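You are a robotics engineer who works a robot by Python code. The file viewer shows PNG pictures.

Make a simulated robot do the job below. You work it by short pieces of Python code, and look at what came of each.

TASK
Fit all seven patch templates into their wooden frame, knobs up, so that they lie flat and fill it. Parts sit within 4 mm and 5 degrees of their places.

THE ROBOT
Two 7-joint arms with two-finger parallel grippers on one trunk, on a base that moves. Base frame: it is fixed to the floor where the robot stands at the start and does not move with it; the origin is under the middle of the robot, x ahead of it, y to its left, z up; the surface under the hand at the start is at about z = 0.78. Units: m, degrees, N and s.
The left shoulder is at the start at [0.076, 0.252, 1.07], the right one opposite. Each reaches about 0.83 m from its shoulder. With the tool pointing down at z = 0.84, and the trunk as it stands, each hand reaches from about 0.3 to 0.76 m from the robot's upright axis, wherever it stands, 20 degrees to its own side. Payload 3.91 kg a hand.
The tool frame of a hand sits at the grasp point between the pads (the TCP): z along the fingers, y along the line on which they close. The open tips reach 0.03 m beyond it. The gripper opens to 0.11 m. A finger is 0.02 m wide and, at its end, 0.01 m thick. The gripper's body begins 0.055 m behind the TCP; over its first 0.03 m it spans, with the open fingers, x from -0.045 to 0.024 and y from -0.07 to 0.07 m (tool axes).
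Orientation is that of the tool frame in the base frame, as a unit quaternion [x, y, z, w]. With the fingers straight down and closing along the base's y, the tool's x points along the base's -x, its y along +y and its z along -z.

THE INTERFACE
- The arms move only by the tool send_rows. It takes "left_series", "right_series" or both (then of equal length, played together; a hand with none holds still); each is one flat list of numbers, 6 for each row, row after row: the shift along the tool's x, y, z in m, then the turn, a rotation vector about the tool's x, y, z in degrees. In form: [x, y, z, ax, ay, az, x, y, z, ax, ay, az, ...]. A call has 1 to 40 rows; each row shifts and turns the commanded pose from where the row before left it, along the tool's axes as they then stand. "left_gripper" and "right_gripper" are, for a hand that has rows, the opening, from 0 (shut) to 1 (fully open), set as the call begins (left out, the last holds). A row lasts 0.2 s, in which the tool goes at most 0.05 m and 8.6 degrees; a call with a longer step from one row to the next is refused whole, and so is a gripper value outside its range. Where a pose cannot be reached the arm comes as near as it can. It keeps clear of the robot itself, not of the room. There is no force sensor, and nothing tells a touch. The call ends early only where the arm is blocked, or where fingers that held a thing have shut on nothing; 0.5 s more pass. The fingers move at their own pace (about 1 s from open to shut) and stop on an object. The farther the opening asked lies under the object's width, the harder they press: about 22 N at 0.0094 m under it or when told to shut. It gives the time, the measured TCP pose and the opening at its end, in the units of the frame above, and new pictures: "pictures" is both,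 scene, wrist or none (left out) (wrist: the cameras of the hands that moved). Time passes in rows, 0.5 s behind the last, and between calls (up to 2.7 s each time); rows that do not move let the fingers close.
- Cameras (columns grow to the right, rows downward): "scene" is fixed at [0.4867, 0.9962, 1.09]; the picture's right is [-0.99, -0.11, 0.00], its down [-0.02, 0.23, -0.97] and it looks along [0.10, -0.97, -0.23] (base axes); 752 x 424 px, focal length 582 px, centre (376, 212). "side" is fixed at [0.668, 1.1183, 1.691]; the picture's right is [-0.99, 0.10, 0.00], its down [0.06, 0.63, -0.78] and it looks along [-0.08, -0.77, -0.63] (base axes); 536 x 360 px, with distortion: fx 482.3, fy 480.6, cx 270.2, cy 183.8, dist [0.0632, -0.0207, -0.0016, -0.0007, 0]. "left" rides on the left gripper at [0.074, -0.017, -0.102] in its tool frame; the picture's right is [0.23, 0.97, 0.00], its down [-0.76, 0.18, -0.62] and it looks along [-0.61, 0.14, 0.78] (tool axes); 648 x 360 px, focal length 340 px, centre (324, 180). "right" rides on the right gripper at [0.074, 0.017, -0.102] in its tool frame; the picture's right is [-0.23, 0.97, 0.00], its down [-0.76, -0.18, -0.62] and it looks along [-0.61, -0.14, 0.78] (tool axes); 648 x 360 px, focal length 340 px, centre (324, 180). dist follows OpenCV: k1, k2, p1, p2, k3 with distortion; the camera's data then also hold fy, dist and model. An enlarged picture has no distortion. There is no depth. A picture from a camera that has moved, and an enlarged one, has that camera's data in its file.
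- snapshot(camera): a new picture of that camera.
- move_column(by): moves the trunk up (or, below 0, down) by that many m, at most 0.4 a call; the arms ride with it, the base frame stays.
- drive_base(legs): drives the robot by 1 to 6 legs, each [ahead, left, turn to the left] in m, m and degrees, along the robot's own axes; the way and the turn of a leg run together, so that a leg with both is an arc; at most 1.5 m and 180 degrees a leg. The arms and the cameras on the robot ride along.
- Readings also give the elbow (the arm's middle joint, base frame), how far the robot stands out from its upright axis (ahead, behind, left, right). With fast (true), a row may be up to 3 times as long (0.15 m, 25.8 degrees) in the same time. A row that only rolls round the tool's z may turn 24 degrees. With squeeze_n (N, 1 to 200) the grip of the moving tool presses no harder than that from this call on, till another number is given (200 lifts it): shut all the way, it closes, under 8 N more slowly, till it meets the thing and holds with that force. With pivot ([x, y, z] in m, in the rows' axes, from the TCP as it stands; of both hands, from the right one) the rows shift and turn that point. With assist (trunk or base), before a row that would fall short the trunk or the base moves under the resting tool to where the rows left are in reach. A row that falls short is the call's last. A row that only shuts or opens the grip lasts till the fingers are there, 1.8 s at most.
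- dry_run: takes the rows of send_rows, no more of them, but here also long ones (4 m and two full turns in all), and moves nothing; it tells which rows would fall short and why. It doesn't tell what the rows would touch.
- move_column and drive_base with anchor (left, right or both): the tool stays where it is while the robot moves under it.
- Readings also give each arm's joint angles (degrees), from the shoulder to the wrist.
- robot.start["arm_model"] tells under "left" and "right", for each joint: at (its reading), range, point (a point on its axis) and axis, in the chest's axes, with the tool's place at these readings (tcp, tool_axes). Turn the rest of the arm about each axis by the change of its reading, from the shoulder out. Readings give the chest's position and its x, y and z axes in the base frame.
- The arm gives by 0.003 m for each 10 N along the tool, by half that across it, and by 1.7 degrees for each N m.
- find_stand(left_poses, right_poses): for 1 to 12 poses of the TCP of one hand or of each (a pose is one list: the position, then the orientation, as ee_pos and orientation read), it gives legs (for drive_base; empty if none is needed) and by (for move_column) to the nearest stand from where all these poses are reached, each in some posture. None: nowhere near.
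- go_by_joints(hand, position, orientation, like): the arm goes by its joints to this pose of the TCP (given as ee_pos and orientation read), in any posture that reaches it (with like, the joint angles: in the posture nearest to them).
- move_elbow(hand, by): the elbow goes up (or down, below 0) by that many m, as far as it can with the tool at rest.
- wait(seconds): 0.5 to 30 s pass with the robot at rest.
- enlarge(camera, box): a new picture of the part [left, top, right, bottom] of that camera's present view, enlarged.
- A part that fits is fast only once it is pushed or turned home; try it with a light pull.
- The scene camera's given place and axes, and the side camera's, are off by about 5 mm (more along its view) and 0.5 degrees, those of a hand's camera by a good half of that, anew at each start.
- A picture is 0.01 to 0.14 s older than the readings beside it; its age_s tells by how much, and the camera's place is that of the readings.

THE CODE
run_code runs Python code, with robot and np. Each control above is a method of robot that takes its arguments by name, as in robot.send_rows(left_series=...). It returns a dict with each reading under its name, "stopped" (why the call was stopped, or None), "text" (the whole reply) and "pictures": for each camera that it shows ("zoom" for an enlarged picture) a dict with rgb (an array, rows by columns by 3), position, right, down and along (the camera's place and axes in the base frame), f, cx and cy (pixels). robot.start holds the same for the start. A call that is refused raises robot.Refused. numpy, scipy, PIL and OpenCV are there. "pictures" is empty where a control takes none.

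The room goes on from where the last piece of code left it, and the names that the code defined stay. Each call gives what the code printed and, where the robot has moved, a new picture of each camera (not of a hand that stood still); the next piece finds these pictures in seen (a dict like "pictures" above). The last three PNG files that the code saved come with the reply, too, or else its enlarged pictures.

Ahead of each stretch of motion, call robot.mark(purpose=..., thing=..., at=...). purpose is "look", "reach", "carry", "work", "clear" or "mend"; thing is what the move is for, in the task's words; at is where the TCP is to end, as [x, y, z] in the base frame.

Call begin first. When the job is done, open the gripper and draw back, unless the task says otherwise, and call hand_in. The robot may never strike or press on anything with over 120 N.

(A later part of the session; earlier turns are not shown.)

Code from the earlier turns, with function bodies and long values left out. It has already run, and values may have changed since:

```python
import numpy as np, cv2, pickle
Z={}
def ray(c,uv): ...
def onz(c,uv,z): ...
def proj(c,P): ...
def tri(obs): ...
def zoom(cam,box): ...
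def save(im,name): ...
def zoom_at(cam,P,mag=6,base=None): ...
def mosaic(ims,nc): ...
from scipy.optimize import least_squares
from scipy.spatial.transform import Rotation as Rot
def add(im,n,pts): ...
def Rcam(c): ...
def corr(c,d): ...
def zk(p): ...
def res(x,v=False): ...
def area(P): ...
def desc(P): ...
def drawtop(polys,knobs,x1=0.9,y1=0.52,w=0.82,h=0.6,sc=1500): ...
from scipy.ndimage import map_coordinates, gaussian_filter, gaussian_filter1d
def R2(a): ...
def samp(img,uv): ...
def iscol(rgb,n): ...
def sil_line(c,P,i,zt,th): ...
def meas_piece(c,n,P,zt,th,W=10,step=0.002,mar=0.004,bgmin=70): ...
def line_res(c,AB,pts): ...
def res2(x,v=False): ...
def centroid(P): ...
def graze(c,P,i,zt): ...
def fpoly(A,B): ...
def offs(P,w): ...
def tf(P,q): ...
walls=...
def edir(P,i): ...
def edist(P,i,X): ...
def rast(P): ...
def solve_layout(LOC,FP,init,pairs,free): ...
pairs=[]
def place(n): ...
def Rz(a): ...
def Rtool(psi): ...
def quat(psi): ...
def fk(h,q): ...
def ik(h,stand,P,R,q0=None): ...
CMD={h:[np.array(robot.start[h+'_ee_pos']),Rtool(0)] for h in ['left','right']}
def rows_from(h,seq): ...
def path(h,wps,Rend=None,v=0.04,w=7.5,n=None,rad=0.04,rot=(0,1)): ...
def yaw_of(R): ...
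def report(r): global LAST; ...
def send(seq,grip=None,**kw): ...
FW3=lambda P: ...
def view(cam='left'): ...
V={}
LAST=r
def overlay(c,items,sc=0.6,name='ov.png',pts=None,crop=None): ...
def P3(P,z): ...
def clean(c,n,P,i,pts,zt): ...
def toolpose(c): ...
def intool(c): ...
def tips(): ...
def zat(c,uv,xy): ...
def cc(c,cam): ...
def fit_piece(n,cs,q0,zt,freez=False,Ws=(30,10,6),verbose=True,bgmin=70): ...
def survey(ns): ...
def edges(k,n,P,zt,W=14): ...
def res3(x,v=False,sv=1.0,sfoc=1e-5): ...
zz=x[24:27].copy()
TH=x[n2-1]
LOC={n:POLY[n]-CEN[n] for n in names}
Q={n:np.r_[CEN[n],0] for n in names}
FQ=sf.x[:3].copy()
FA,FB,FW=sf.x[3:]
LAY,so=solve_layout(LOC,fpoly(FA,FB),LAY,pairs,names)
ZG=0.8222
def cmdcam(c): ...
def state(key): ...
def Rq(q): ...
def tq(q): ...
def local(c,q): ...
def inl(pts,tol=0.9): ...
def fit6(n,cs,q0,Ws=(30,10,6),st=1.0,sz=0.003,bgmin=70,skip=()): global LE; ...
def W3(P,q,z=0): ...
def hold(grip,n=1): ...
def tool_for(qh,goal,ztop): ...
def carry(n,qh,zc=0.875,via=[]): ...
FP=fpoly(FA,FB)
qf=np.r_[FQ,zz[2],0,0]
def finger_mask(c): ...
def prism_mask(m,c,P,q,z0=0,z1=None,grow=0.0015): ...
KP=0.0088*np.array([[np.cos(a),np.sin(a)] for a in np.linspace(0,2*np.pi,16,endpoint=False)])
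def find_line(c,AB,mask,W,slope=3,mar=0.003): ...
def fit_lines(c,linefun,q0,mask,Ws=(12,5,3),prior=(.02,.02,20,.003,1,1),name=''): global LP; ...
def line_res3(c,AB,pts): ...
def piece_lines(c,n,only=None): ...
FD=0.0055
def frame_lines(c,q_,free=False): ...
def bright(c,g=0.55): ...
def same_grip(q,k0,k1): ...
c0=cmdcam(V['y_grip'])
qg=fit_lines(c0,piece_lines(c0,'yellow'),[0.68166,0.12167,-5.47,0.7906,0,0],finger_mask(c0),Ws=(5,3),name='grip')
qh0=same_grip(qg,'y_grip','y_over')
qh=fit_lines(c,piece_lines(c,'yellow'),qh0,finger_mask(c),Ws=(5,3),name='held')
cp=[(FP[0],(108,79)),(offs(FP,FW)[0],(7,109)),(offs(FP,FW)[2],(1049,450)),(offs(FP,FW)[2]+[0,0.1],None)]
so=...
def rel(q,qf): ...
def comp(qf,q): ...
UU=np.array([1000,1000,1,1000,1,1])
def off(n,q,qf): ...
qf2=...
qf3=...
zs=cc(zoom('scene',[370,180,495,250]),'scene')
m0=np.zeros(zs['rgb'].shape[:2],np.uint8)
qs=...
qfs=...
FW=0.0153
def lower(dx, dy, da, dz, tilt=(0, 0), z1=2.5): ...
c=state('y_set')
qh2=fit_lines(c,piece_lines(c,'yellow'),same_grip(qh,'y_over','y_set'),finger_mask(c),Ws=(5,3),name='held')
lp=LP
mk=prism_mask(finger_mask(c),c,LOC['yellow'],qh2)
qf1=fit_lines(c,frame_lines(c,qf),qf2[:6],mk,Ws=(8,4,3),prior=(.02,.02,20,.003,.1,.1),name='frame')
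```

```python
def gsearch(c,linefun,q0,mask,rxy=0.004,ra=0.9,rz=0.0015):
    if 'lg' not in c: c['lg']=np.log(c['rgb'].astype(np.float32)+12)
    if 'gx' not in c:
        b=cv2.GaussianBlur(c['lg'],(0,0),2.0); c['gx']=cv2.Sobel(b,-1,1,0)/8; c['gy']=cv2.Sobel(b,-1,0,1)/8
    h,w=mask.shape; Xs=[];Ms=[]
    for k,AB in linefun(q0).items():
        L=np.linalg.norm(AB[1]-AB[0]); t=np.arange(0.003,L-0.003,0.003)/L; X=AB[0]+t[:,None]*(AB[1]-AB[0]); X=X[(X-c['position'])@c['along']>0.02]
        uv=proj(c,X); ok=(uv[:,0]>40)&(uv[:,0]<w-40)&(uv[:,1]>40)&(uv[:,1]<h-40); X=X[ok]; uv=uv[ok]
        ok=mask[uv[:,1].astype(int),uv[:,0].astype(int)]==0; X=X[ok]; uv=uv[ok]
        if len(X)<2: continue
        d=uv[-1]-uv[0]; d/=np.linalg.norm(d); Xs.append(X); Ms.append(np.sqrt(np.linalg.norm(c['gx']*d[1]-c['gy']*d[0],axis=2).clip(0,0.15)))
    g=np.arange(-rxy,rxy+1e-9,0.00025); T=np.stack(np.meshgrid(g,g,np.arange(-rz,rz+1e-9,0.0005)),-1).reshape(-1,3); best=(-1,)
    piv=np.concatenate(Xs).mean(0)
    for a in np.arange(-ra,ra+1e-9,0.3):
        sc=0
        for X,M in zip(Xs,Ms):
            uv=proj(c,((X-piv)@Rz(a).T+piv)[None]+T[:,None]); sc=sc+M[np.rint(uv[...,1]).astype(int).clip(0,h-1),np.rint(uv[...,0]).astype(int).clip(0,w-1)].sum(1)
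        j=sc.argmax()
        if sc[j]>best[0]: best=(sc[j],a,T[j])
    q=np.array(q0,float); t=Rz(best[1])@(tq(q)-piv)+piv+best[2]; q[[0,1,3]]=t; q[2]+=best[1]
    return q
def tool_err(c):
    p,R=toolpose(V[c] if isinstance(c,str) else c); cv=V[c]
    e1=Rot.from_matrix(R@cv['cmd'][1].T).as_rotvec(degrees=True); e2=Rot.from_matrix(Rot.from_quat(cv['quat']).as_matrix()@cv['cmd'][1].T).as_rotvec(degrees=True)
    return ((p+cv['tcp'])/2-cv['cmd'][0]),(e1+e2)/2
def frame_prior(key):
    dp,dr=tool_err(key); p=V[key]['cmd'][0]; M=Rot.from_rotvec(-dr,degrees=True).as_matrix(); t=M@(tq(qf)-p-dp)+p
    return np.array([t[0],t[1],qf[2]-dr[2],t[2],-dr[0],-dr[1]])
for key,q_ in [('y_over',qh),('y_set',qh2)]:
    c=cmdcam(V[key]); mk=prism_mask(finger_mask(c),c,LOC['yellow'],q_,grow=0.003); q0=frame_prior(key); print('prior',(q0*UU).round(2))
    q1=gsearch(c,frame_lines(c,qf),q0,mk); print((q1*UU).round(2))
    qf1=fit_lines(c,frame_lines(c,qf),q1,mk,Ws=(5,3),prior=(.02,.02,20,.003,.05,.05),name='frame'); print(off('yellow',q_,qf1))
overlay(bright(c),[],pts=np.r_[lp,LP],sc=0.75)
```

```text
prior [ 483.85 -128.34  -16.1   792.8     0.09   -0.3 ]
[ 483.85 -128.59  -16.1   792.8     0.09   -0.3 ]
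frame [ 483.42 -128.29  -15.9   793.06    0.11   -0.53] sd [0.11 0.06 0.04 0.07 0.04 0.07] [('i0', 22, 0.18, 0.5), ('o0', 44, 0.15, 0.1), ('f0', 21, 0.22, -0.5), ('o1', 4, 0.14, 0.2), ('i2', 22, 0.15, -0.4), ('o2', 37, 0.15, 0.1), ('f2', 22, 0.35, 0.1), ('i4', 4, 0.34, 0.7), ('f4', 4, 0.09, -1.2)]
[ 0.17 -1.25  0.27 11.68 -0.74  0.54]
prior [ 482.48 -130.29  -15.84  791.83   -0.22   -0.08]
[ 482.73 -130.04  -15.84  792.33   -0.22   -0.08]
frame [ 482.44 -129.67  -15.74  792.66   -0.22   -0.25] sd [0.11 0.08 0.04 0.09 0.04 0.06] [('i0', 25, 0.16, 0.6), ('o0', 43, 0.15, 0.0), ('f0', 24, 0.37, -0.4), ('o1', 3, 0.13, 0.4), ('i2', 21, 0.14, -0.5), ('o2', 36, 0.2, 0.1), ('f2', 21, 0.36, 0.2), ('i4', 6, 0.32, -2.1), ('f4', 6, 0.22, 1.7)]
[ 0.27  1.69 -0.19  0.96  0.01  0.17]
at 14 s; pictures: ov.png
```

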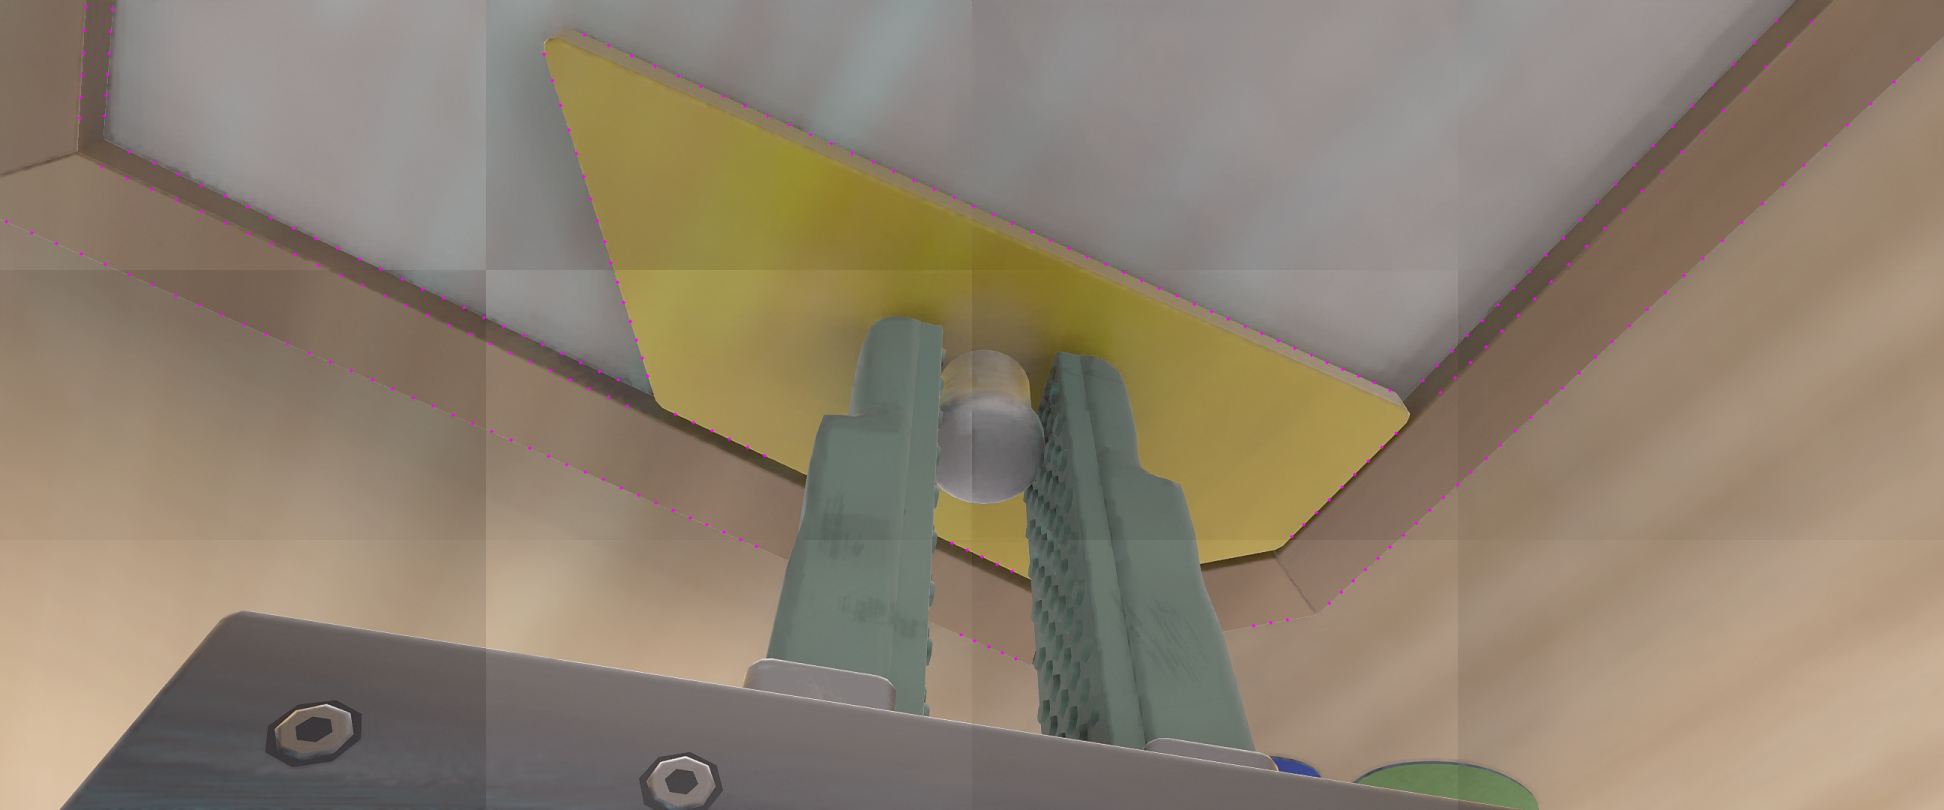

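```python
def nudge(dx,dy,da,dz,tilt=(0,0),us=(0.35,0.75,1)):
    p,R=CMD['left']; d=np.r_[R2(FQ[2])@[dx,dy],-dz]/1000; rv=np.array([tilt[0],tilt[1],da],float)
    return send([(p+d*u,Rot.from_rotvec(rv*u,degrees=True).as_matrix()@R) for u in us])
PLACED={}; HQ={'y_set':qh2}; FQS={}
def occl(c,n,qh_,qf_,skip=None):
    mk=finger_mask(c)
    if n: prism_mask(mk,c,LOC[n],qh_,grow=0.003)
    for m,q in PLACED.items():
        qq=comp(qf_,q); prism_mask(mk,c,KP,qq,0,0.018,grow=0.002)
    return mk
def flines(c,qf_):
    f0=frame_lines(c,qf_)
    # floor lines only along walls without placed templates
    used={j for m,i,j in walls if m in PLACED}
    return lambda q:{k:v for k,v in f0(q).items() if not (k[0] in 'fi' and int(k[1]) in used)}
def measure(n,key,prev,only=None,show=True):
    c=state(key) if key not in V else cmdcam(V[key])
    q0=same_grip(HQ[prev],prev,key)
    q=fit_lines(c,piece_lines(c,n,only),q0,finger_mask(c),Ws=(5,3),prior=(.005,.005,3,.0005,.4,.4),name='held'); lp=LP; print('  slip',((q-q0)*UU).round(2))
    f0=frame_prior(key); mk=occl(c,n,q,f0); FL=flines(c,f0)
    f=fit_lines(c,FL,gsearch(c,FL,f0,mk),mk,Ws=(5,3),prior=(.02,.02,20,.003,.05,.05),name='frame'); print('OFF',off(n,q,f))
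    HQ[key]=q; FQS[key]=f
    if show: overlay(bright(c),[],pts=np.r_[lp,LP],sc=0.75); save(zoom('scene',[365,182,500,258])['rgb'],'zs.png')
    return q,f
r=nudge(0,-2.0,0.15,0.6)
q,f=measure('yellow','y_home','y_set')
```

```text
t 14.5 stop None pos [0.4967, -0.1961, 0.8263] err mm [2.1 1.  1.6] yaw -87.73 rot err [0.24 0.1  0.16] w 0.0153 q [118.1, 2.7, -94.9, 83.9, 87.0, -85.0, 18.8] elbow [0.5517, 0.1035, 1.0468] chest [0.1359, 0.0359, 1.0816]
y_home tool [ 0.4959 -0.1983  0.827 ] err mm [ 1.21 -1.24  2.29] yaw -87.68 rot err [0.27 0.09 0.21]
held [ 494.8  -197.16  -45.39  793.3    -0.21   -0.1 ] sd [0.09 0.03 0.08 0.1  0.17 0.19] [(0, 16, 0.29, -0.0), (1, 11, 0.99, 0.1), (3, 9, 0.79, -0.1), (4, 43, 0.21, 0.0)]
  slip [-0.02 -0.01  0.01 -0.02 -0.05 -0.02]
frame [ 481.43 -129.44  -15.6   792.29   -0.22   -0.3 ] sd [0.12 0.05 0.04 0.07 0.05 0.06] [('i0', 25, 0.14, 0.5), ('o0', 42, 0.14, 0.0), ('f0', 24, 0.35, -0.3), ('o1', 4, 0.13, 0.5), ('i2', 21, 0.14, -0.5), ('o2', 36, 0.2, 0.1), ('f2', 21, 0.35, 0.2), ('i4', 5, 0.04, 0.8), ('f4', 5, 0.22, -1.2)]
OFF [ 1.15 -0.34 -0.17  0.68 -0.04  0.19]
at 14 s; pictures: scene, side, ov.png, zs.png
```

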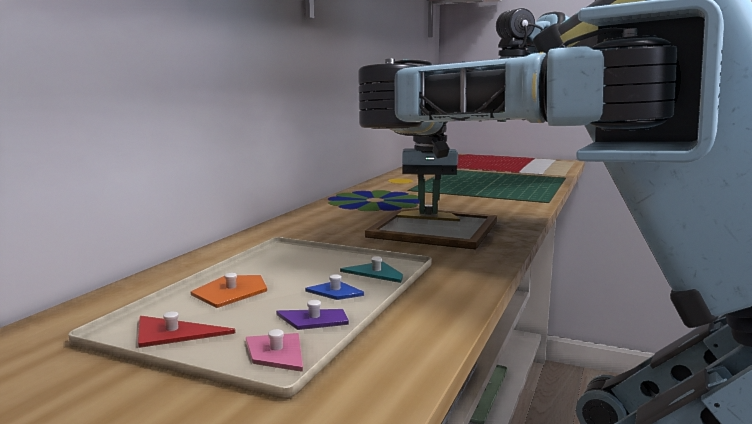

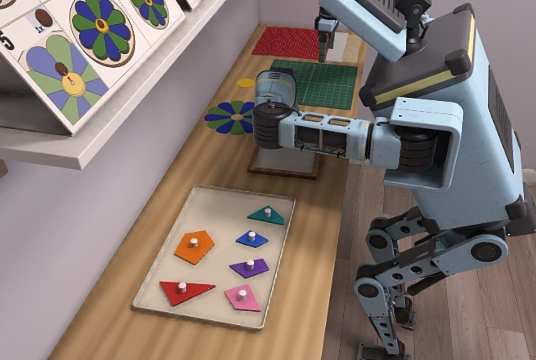

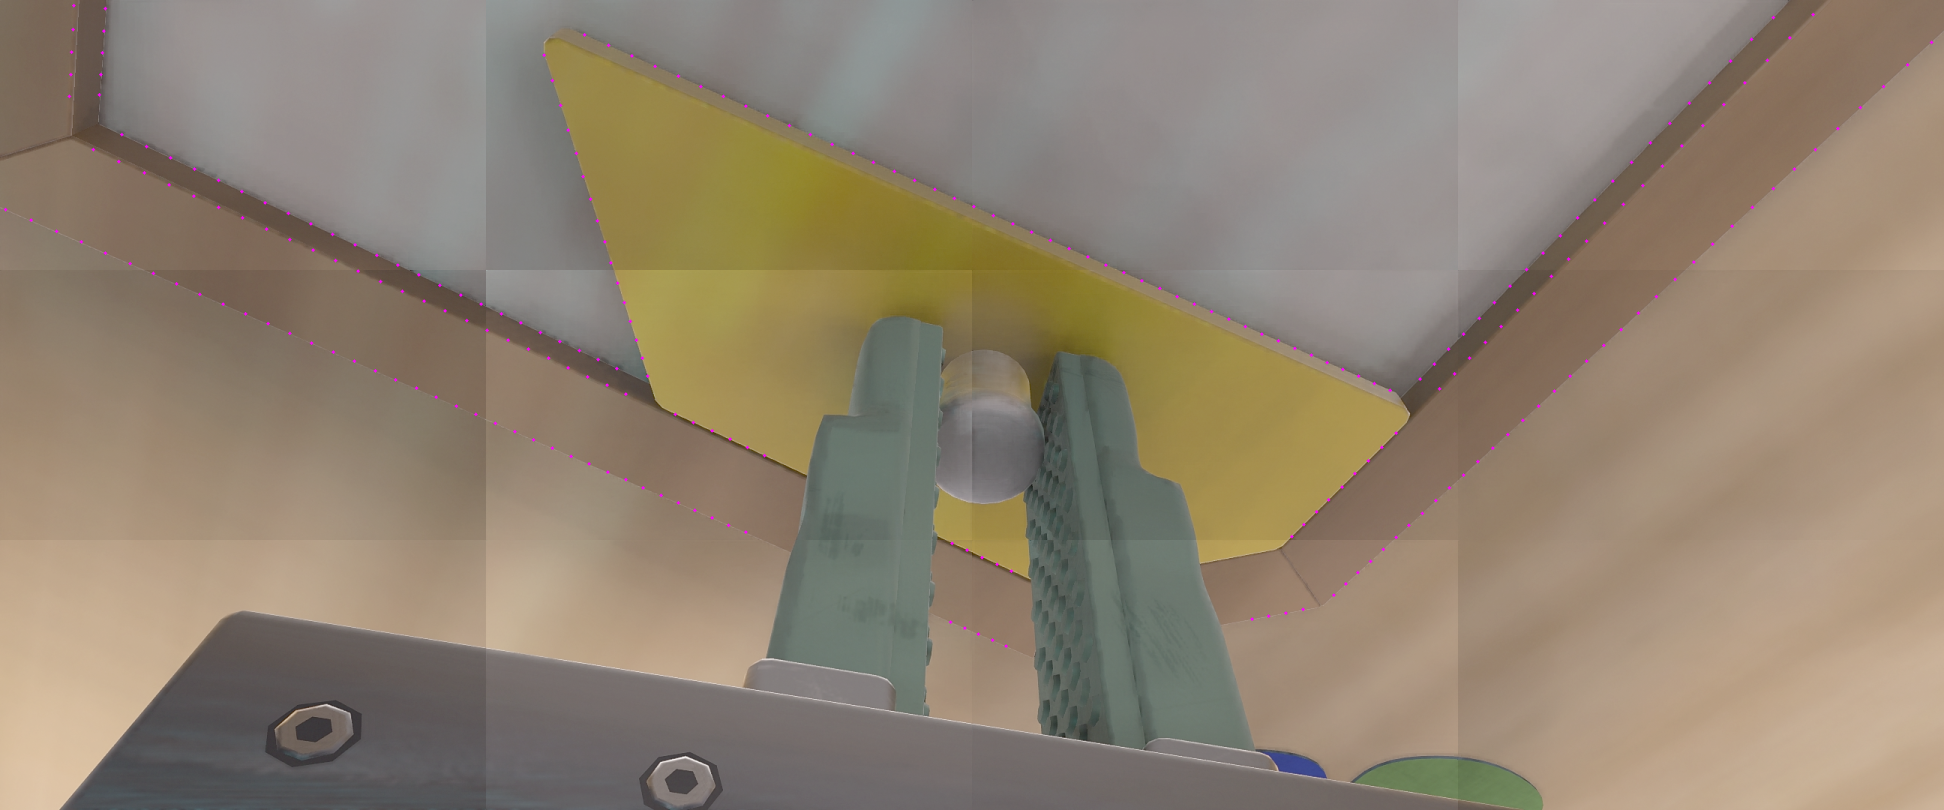

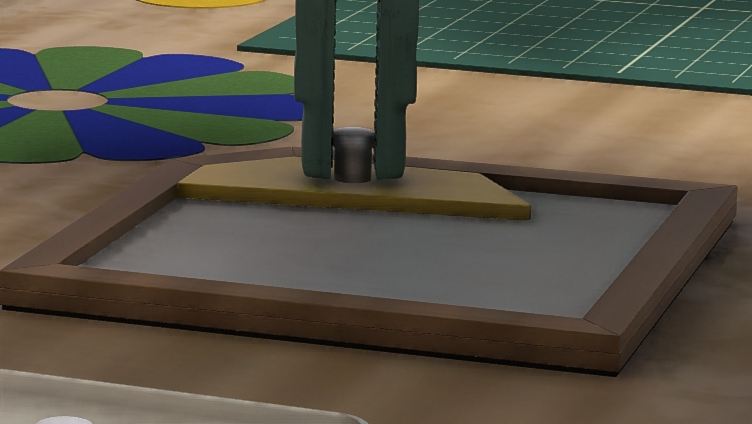

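```python
GO=0.038/0.11
def release(n,prev):
    p=CMD['left'][0]; robot.mark(purpose='clear',thing=n+' patch template',at=[float(p[0]),float(p[1]),0.865])
    hold(GO); q,f=measure(n,n+'_rel',prev,show=False); PLACED[n]=np.r_[rel(q,f)[:3],0.0005,0,0]
def reach(n,psi,zc=0.872,zh=0.846):
    p0=CMD['left'][0]; t=Q[n][:2]
    seq=path('left',[[*p0[:2],zc],[*t,zc],[*t,zh]],Rtool(psi),v=0.045,w=8,rad=0.03,rot=(0.07,0.97))
    d=robot.dry_run(left_series=rows_from('left',seq)); print(len(seq),d['text']); assert d['text'].startswith('every row is in reach')
    robot.mark(purpose='reach',thing=n+' patch template',at=[float(t[0]),float(t[1]),ZG]); send(seq)
    c=state(n+'_hover'); q0=np.r_[Q[n],zz[0],0,0]; mk=prism_mask(finger_mask(c),c,KP,q0,0,0.018,grow=0.003); PL=piece_lines(c,n)
    q=fit_lines(c,PL,gsearch(c,PL,q0,mk),mk,Ws=(5,3),prior=(.02,.02,20,.002,.2,.2),name=n); print('  vs known',((q-q0)*UU).round(2))
    overlay(c,[W3(LOC[n],q0)],pts=LP,sc=0.5); return q
release('yellow','y_home')
o=survey(['teal'])
assert np.abs(o['teal'][:2]-Q['teal'][:2]).max()<0.002
qt=reach('teal',-35)
```

```text
t 15.0 stop None pos [0.4967, -0.1962, 0.8263] err mm [2.1 0.9 1.6] yaw -87.73 rot err [0.24 0.1  0.16] w 0.0385 q [118.1, 2.7, -94.9, 83.9, 87.0, -85.0, 18.8] elbow [0.5517, 0.1035, 1.0468] chest [0.1359, 0.0358, 1.0816]
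yellow_rel tool [ 0.4958 -0.1983  0.827 ] err mm [ 1.19 -1.22  2.27] yaw -87.67 rot err [0.28 0.11 0.22]
held [ 494.74 -197.13  -45.41  793.09   -0.57    0.11] sd [0.12 0.04 0.1  0.13 0.16 0.28] [(0, 16, 0.29, -0.0), (1, 14, 0.92, 0.1), (3, 8, 1.09, -0.1), (4, 43, 0.2, 0.0)]
  slip [-0.06  0.03 -0.02 -0.21 -0.36  0.22]
frame [ 481.64 -129.54  -15.62  792.09   -0.24   -0.29] sd [0.12 0.08 0.04 0.1  0.04 0.06] [('i0', 25, 0.15, 0.5), ('o0', 44, 0.16, -0.0), ('f0', 24, 0.35, -0.3), ('o1', 4, 0.22, 0.7), ('i2', 21, 0.15, -0.7), ('o2', 36, 0.2, 0.1), ('f2', 21, 0.35, 0.3), ('i4', 5, 0.32, -2.0), ('f4', 5, 0.24, 1.8)]
OFF [ 0.88 -0.28 -0.16  0.64 -0.42  0.3 ]
teal [ 0.5703  0.1509 -0.0567  0.7898] rms 0.18 [(0, 0, 8, 0.2), (0, 1, 31, -0.1), (0, 3, 39, -0.1), (1, 0, 45, -0.2), (1, 1, 47, -0.2), (1, 2, 11, 0.0), (1, 3, 38, -0.1)]
   shift [ 0.02  0.11 -0.06]
12 every row is in reach
t 17.8 stop None pos [0.5706, 0.1514, 0.8455] err mm [ 0.3  0.6 -0.5] yaw -34.91 rot err [0.21 0.29 0.09] w 0.0385 q [119.7, 66.5, -95.0, 128.8, 85.4, -85.4, 52.7] elbow [0.5256, 0.4529, 1.0633] chest [0.1365, 0.0381, 1.0828]
teal_hover tool [0.5691 0.1508 0.8464] err mm [-1.17  0.03  0.45] yaw -34.97 rot err [0.31 0.25 0.03]
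teal [571.96 150.22  -0.03 790.05   0.23   0.13] sd [0.06 0.06 0.07 0.22 0.43 0.22] [(0, 18, 0.4, -0.0), (1, 24, 0.46, 0.1), (2, 4, 0.37, -1.4), (3, 16, 0.44, 0.3)]
  vs known [ 1.67 -0.55 -0.03  0.22  0.23  0.13]
at 18 s; pictures: scene, left, side, ov.png
```

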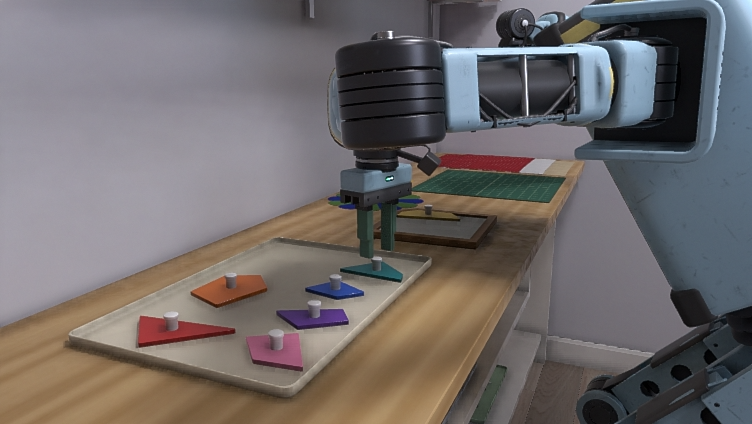

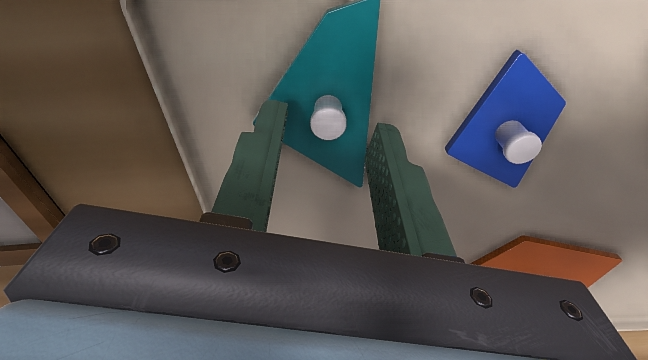

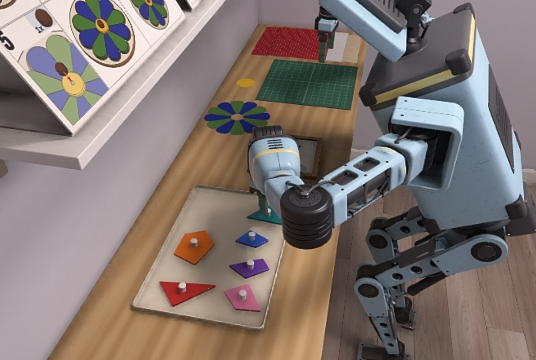

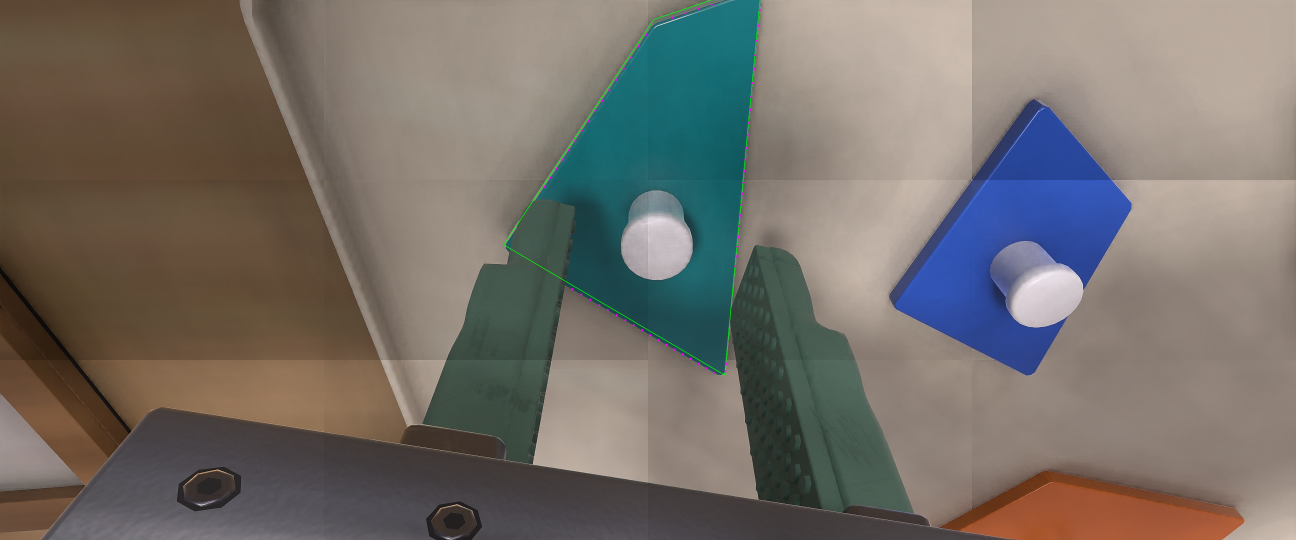

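```python
def grasp(n,qm):
    t=0.5*(Q[n][:2]+qm[:2]); send(path('left',[[*t,ZG]],v=0.009))
    hold(0); key=n+'_grip'; c=state(key); q0=np.r_[t,Q[n][2],zz[0],0,0]; mk=prism_mask(finger_mask(c),c,KP,q0,0,0.018,grow=0.002); PL=piece_lines(c,n)
    q=fit_lines(c,PL,gsearch(c,PL,q0,mk,ra=1.5),mk,Ws=(5,3),prior=(.02,.02,20,.002,.2,.2),name=n); HQ[key]=q
    overlay(c,[W3(LOC[n],q)],pts=LP,sc=0.5,name='grip.png'); return q
def clearance(n,qr):
    P=tf(LOC[n],qr); out={}
    for j in range(5):
        g=-edist(fpoly(FA,FB),j,P).max()
        if g<0.008: out[f'w{j}']=round(float(g*1000),2)
    for m,qm in PLACED.items():
        if m==n: continue
        M=tf(LOC[m],qm); g=max([edist(M,j,P).min() for j in range(len(M))]+[edist(P,j,M).min() for j in range(len(P))])
        if g<0.008: out[m]=round(float(g*1000),2)
    return out
def carry(n,qh,d=(0,0),zc=0.875,zt=0.8025,via=[]):
    goal=place(n); goal[:2]+=R2(FQ[2])@np.array(d)/1000
    p,R=tool_for(qh,goal,zt); p0=CMD['left'][0]
    seq=path('left',[[*p0[:2],zc]]+via+[[*p[:2],zc],p+[0,0,0.007]],R,v=0.042,w=8,rad=0.035,rot=(0.06,0.95))
    seq+=[(p+[0,0,z],R) for z in (0.003,0.001,0)]
    dr=robot.dry_run(left_series=rows_from('left',seq)); print(len(seq),dr['text']); assert dr['text'].startswith('every row is in reach')
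    robot.mark(purpose='carry',thing=n+' patch template',at=[float(p[0]),float(p[1]),0.826])
    return send(seq)
def check(n,key,prev,**kw):
    q,f=measure(n,key,prev,**kw); qr=rel(q,f); print('clear',clearance(n,qr),'bottom over rim',(W3(LOC[n],qr,-0.006)[:,2]*1000).round(1))
qh=grasp('teal',qt)
assert 0.013<LAST['left_width']<0.018 and np.abs(qh[:2]-Q['teal'][:2]).max()<0.003
carry('teal',qh)
check('teal','teal_over','teal_grip')
```

```text
t 19.0 stop None pos [0.5702, 0.1505, 0.8225] err mm [-0.9 -0.   0.3] yaw -35.02 rot err [ 0.29  0.15 -0.02] w 0.0385 q [116.8, 65.8, -96.2, 127.9, 82.0, -83.1, 52.7] elbow [0.5275, 0.4546, 1.054] chest [0.1366, 0.038, 1.0828]
t 19.8 stop None pos [0.5706, 0.1503, 0.8239] err mm [-0.5 -0.2  1.7] yaw -35.02 rot err [ 0.29  0.15 -0.02] w 0.0154 q [116.9, 65.9, -96.1, 127.9, 82.1, -83.2, 52.7] elbow [0.5289, 0.4536, 1.0553] chest [0.1366, 0.038, 1.0828]
teal_grip tool [0.5693 0.1495 0.8226] err mm [-1.84 -1.03  0.36] yaw -35.06 rot err [ 0.35  0.3  -0.06]
teal [571.61 150.15   0.01 789.26   0.38   0.51] sd [0.06 0.04 0.11 0.26 0.43 0.21] [(0, 7, 0.43, -0.1), (1, 15, 0.45, 0.1), (2, 6, 0.36, -0.4), (3, 21, 0.44, 0.2)]
16 every row is in reach
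t 24.5 stop None pos [0.407, -0.1686, 0.8359] err mm [ 0.  -0.6  0.5] yaw -82.46 rot err [-0.   -0.    0.23] w 0.0154 q [118.7, 2.5, -95.0, 101.0, 86.2, -85.4, 41.5] elbow [0.5525, 0.1023, 1.0546] chest [0.1366, 0.038, 1.0827]
teal_over tool [ 0.4069 -0.1706  0.8366] err mm [-0.04 -2.55  1.14] yaw -82.56 rot err [-0.02  0.11  0.13]
held [ 407.02 -168.64  -47.62  802.7     0.73   -0.21] sd [0.04 0.05 0.08 0.19 0.25 0.27] [(0, 7, 0.29, -0.0), (1, 15, 0.49, 0.1), (2, 6, 0.41, -0.1), (3, 21, 0.33, 0.1)]
  slip [-0.03 -0.02  0.06  0.2   0.1  -0.27]
frame [ 485.18 -130.66  -15.79  791.87   -0.01   -0.06] sd [3.56 3.29 0.08 2.91 0.05 0.05] [('o0', 15, 0.16, 0.0), ('o2', 24, 0.26, 0.0)]
OFF [-2.43 -0.02  0.26 10.9   0.75  0.06]
clear {'w0': 1.08, 'w4': -1.41, 'yellow': 3.13} bottom over rim [4.5 4.4 5.6 5.4]
at 25 s; pictures: scene, left, side, grip.png, ov.png, zs.png
```

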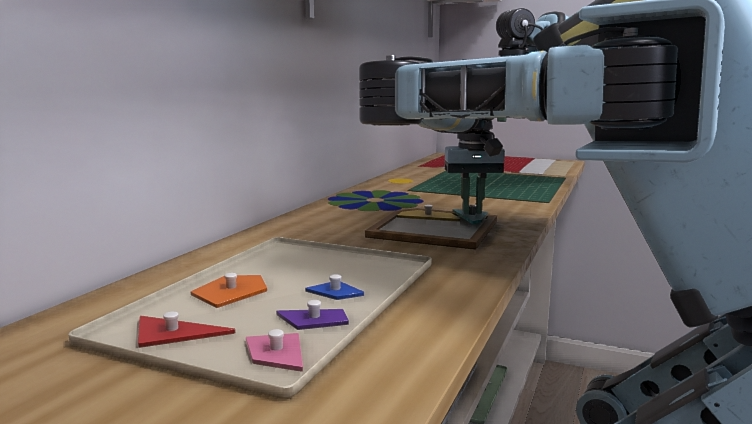

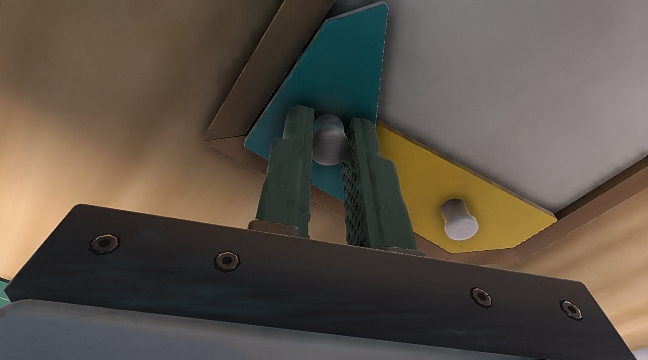

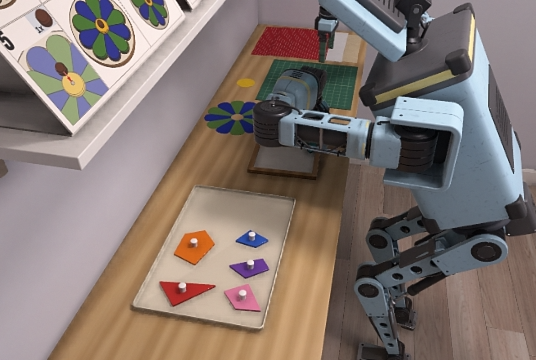

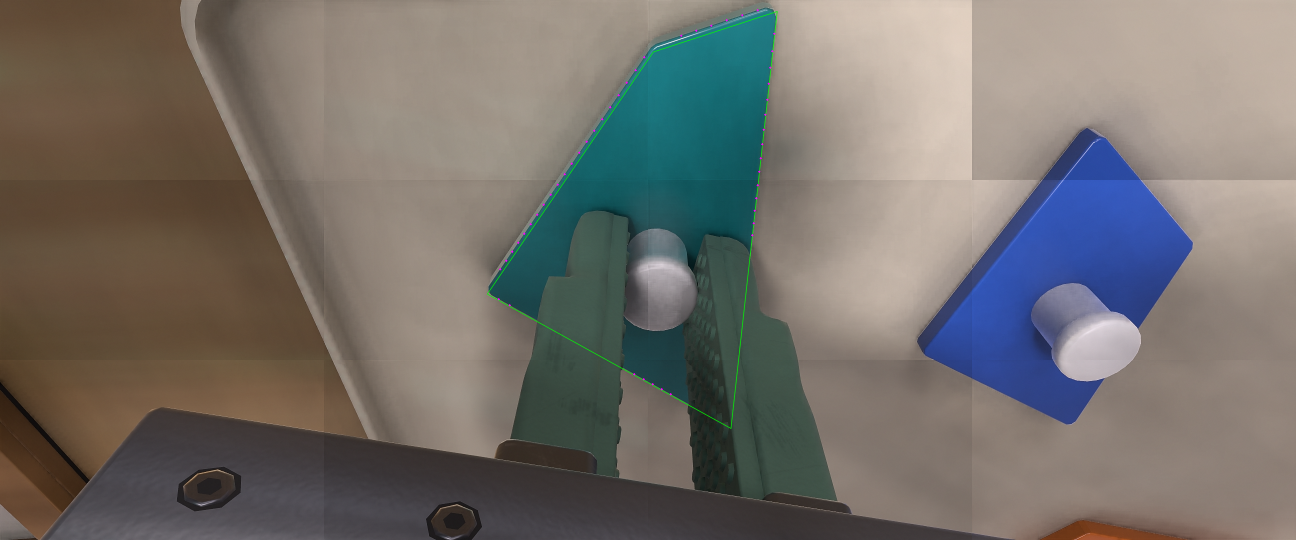

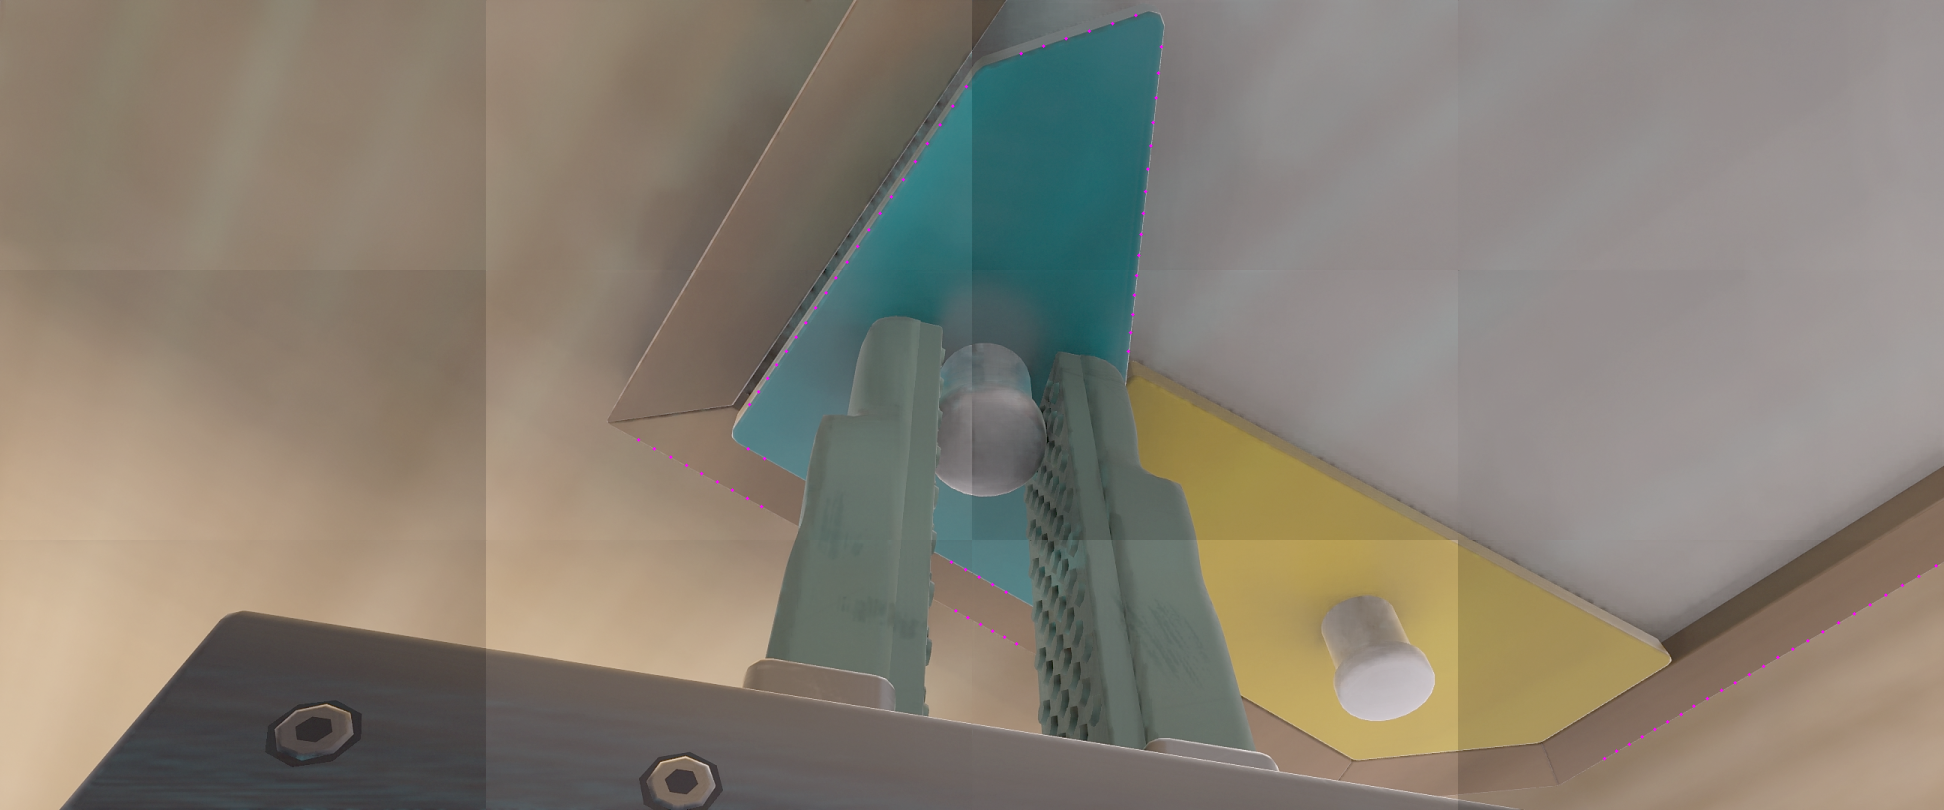

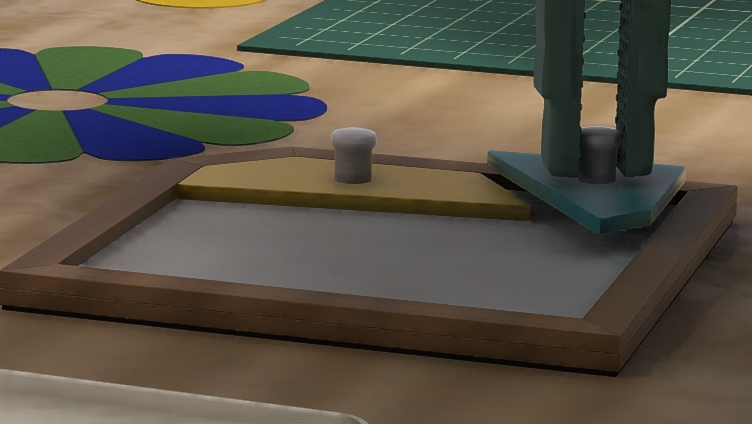

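```python
def top_line(P,i):
    a,b=P[i],P[(i+1)%len(P)]; e=(b-a)/np.linalg.norm(b-a); o=-0.00015*np.array([e[1],-e[0]])
    return np.array([[*(a+o),-0.00025],[*(b+o),-0.00025]])
def plines_local(c,n,q,nobottom=()):
    cl=local(c,q); out={}; P=LOC[n]
    for i in range(len(P)):
        g=graze(cl,P,i,0)
        if g<=0: out[f'{i}']=sil_line(cl,P,i,0,TH)[0]
        else:
            if g<0.33 or i in nobottom: out[f'{i}t']=top_line(P,i)
            if g>0.24 and i not in nobottom: out[f'{i}b']=sil_line(cl,P,i,0,TH)[0]
    return out
def piece_lines(c,n,only=None):
    memo={}
    def f(q):
        if not memo: memo.update(plines_local(c,n,q))
        return {k:v@Rq(q).T+tq(q) for k,v in memo.items() if only is None or k in only}
    return f
def hidden_bottoms(m):
    h={i for a,i,j in walls if a==m}
    for a,i,b,j in pairs+[('blue',3,'yellow',4)]:
        if a==m and b in PLACED: h.add(i)
        if b==m and a in PLACED: h.add(j)
    return h
def fit_frame(c,f0,base,sp=0.0002,Ws=(6,4,3),search=True,ptilt=0.05,pxy=0.003,upd=False):
    ms=list(PLACED); FL=frame_lines(c,f0); PLs={m:plines_local(c,m,comp(f0,PLACED[m]),hidden_bottoms(m)) for m in ms}
    def LF(x):
        out=FL(x[:6])
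        for j,m in enumerate(ms):
            qm=PLACED[m].copy()
            if len(x)>6: qm[:3]+=x[6+3*j:9+3*j]
            qm=comp(x[:6],qm); R=Rq(qm); t=tq(qm)
            for k,v in PLs[m].items(): out[m[:3].upper()+k]=v@R.T+t
        return out
    def masks(f):
        m1=base.copy()
        for m in ms: prism_mask(m1,c,KP,comp(f,PLACED[m]),0,0.018,grow=0.002)
        m2=m1.copy()
        for m in ms: prism_mask(m2,c,LOC[m],comp(f,PLACED[m]),grow=0.004)
        return m1,m2
    m1,m2=masks(f0); x=np.r_[gsearch(c,LF,f0,m1,rz=0.002) if search else f0,np.zeros(3*len(ms))]; xp=np.r_[f0,np.zeros(3*len(ms))]
    pr=np.r_[pxy,pxy,1,.002,ptilt,ptilt,[sp,sp,sp*1000]*len(ms)]; m1,m2=masks(x[:6])
    for W in Ws:
        E=[]
        for k,AB in LF(x).items():
            f=find_line(c,AB,m2 if k[0] in 'if' else m1,W,slope=max(1.5,W/2))
            if f and f[1]>0.05: E.append((k,f[0],f[1]))
        def rr(x): Ls=LF(x); return [line_res3(c,Ls[k],p) for k,p,g in E]
        so=least_squares(lambda x:np.concatenate(rr(x)+[(x-xp)/pr]),x,x_scale='jac',loss='soft_l1',f_scale=1.0); x=so.x
    sd=np.sqrt(np.diag(np.linalg.inv(so.jac.T@so.jac)))
    print('frame',(x[:6]*UU).round(2),'sd',(sd[:6]*UU).round(2),[(k,len(p),round(float(e.mean()),1)) for (k,p,g),e in zip(E,rr(x))])
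    global LP,NEWP; LP=np.concatenate([e[1] for e in E]); NEWP={}
    for j,m in enumerate(ms):
        NEWP[m]=PLACED[m]+np.r_[x[6+3*j:9+3*j],0,0,0]; print('   ',m,'change',(x[6+3*j:9+3*j]*UU[:3]).round(2),'off',((NEWP[m][:3]-LAY[m])*UU[:3]).round(2))
    if upd: PLACED.update(NEWP)
    return x[:6]
def measure(n,key,prev,only=None,show=True,prior=(.005,.005,3,.0005,.3,.3),Ws=(5,3),**kw):
    c=state(key) if key not in V else cmdcam(V[key])
    q0=same_grip(HQ[prev],prev,key); fm=prism_mask(finger_mask(c),c,KP,q0,0,0.018,grow=0.001)
    q=fit_lines(c,piece_lines(c,n,only),q0,fm,Ws=Ws,prior=prior,name='held'); lp=LP; print('  slip',((q-q0)*UU).round(2))
    f=fit_frame(c,frame_prior(key),prism_mask(fm,c,LOC[n],q,grow=0.0025),**kw); print('OFF',off(n,q,f))
    HQ[key]=q; FQS[key]=f
    if show: overlay(bright(c),[],pts=np.r_[lp,LP],sc=0.7); save(zoom('scene',[365,182,500,258])['rgb'],'zs.png')
    return q,f
c=cmdcam(V['teal_grip']); q0=np.r_[HQ['teal_grip'][:4],-tool_err('teal_grip')[1][:2]]
HQ['teal_grip']=fit_lines(c,piece_lines(c,'teal'),q0,finger_mask(c),Ws=(14,5,3),prior=(.02,.02,20,.002,.2,.2),name='teal')
check('teal','teal_over','teal_grip')
```

```text
teal [570.07 150.3    0.29 791.68   2.18   1.14] sd [0.06 0.03 0.09 0.21 0.31 0.2 ] [('0', 7, 0.45, -0.1), ('1', 15, 0.45, 0.1), ('2t', 6, 0.42, -0.5), ('3t', 21, 0.45, 0.1)]
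held [ 406.16 -167.28  -47.44  804.78    1.51   -0.75] sd [0.04 0.05 0.08 0.2  0.29 0.2 ] [('0', 7, 0.29, 0.1), ('1', 15, 0.48, -0.1), ('2b', 6, 0.11, 0.2), ('3t', 21, 0.34, -0.1)]
  slip [ 0.04  0.1  -0.03 -0.14 -0.8   0.1 ]
frame [ 482.5  -128.37  -15.78  793.7    -0.16   -0.14] sd [0.48 0.41 0.1  0.42 0.09 0.11] [('o0', 15, -0.0), ('i2', 15, -0.5), ('o2', 23, 0.5), ('f2', 17, -0.0), ('YEL3', 9, -0.1), ('YEL4t', 43, 0.8), ('YEL4b', 42, -0.9)]
    yellow change [-0.28 -0.08  0.15] off [ 0.6  -0.35 -0.02]
OFF [-0.41 -0.42  0.43 11.14  1.78 -0.14]
clear {'w0': 0.6, 'w4': 0.51, 'yellow': 1.57} bottom over rim [4.1 4.3 6.8 6.2]
at 25 s; pictures: ov.png, zs.png
```

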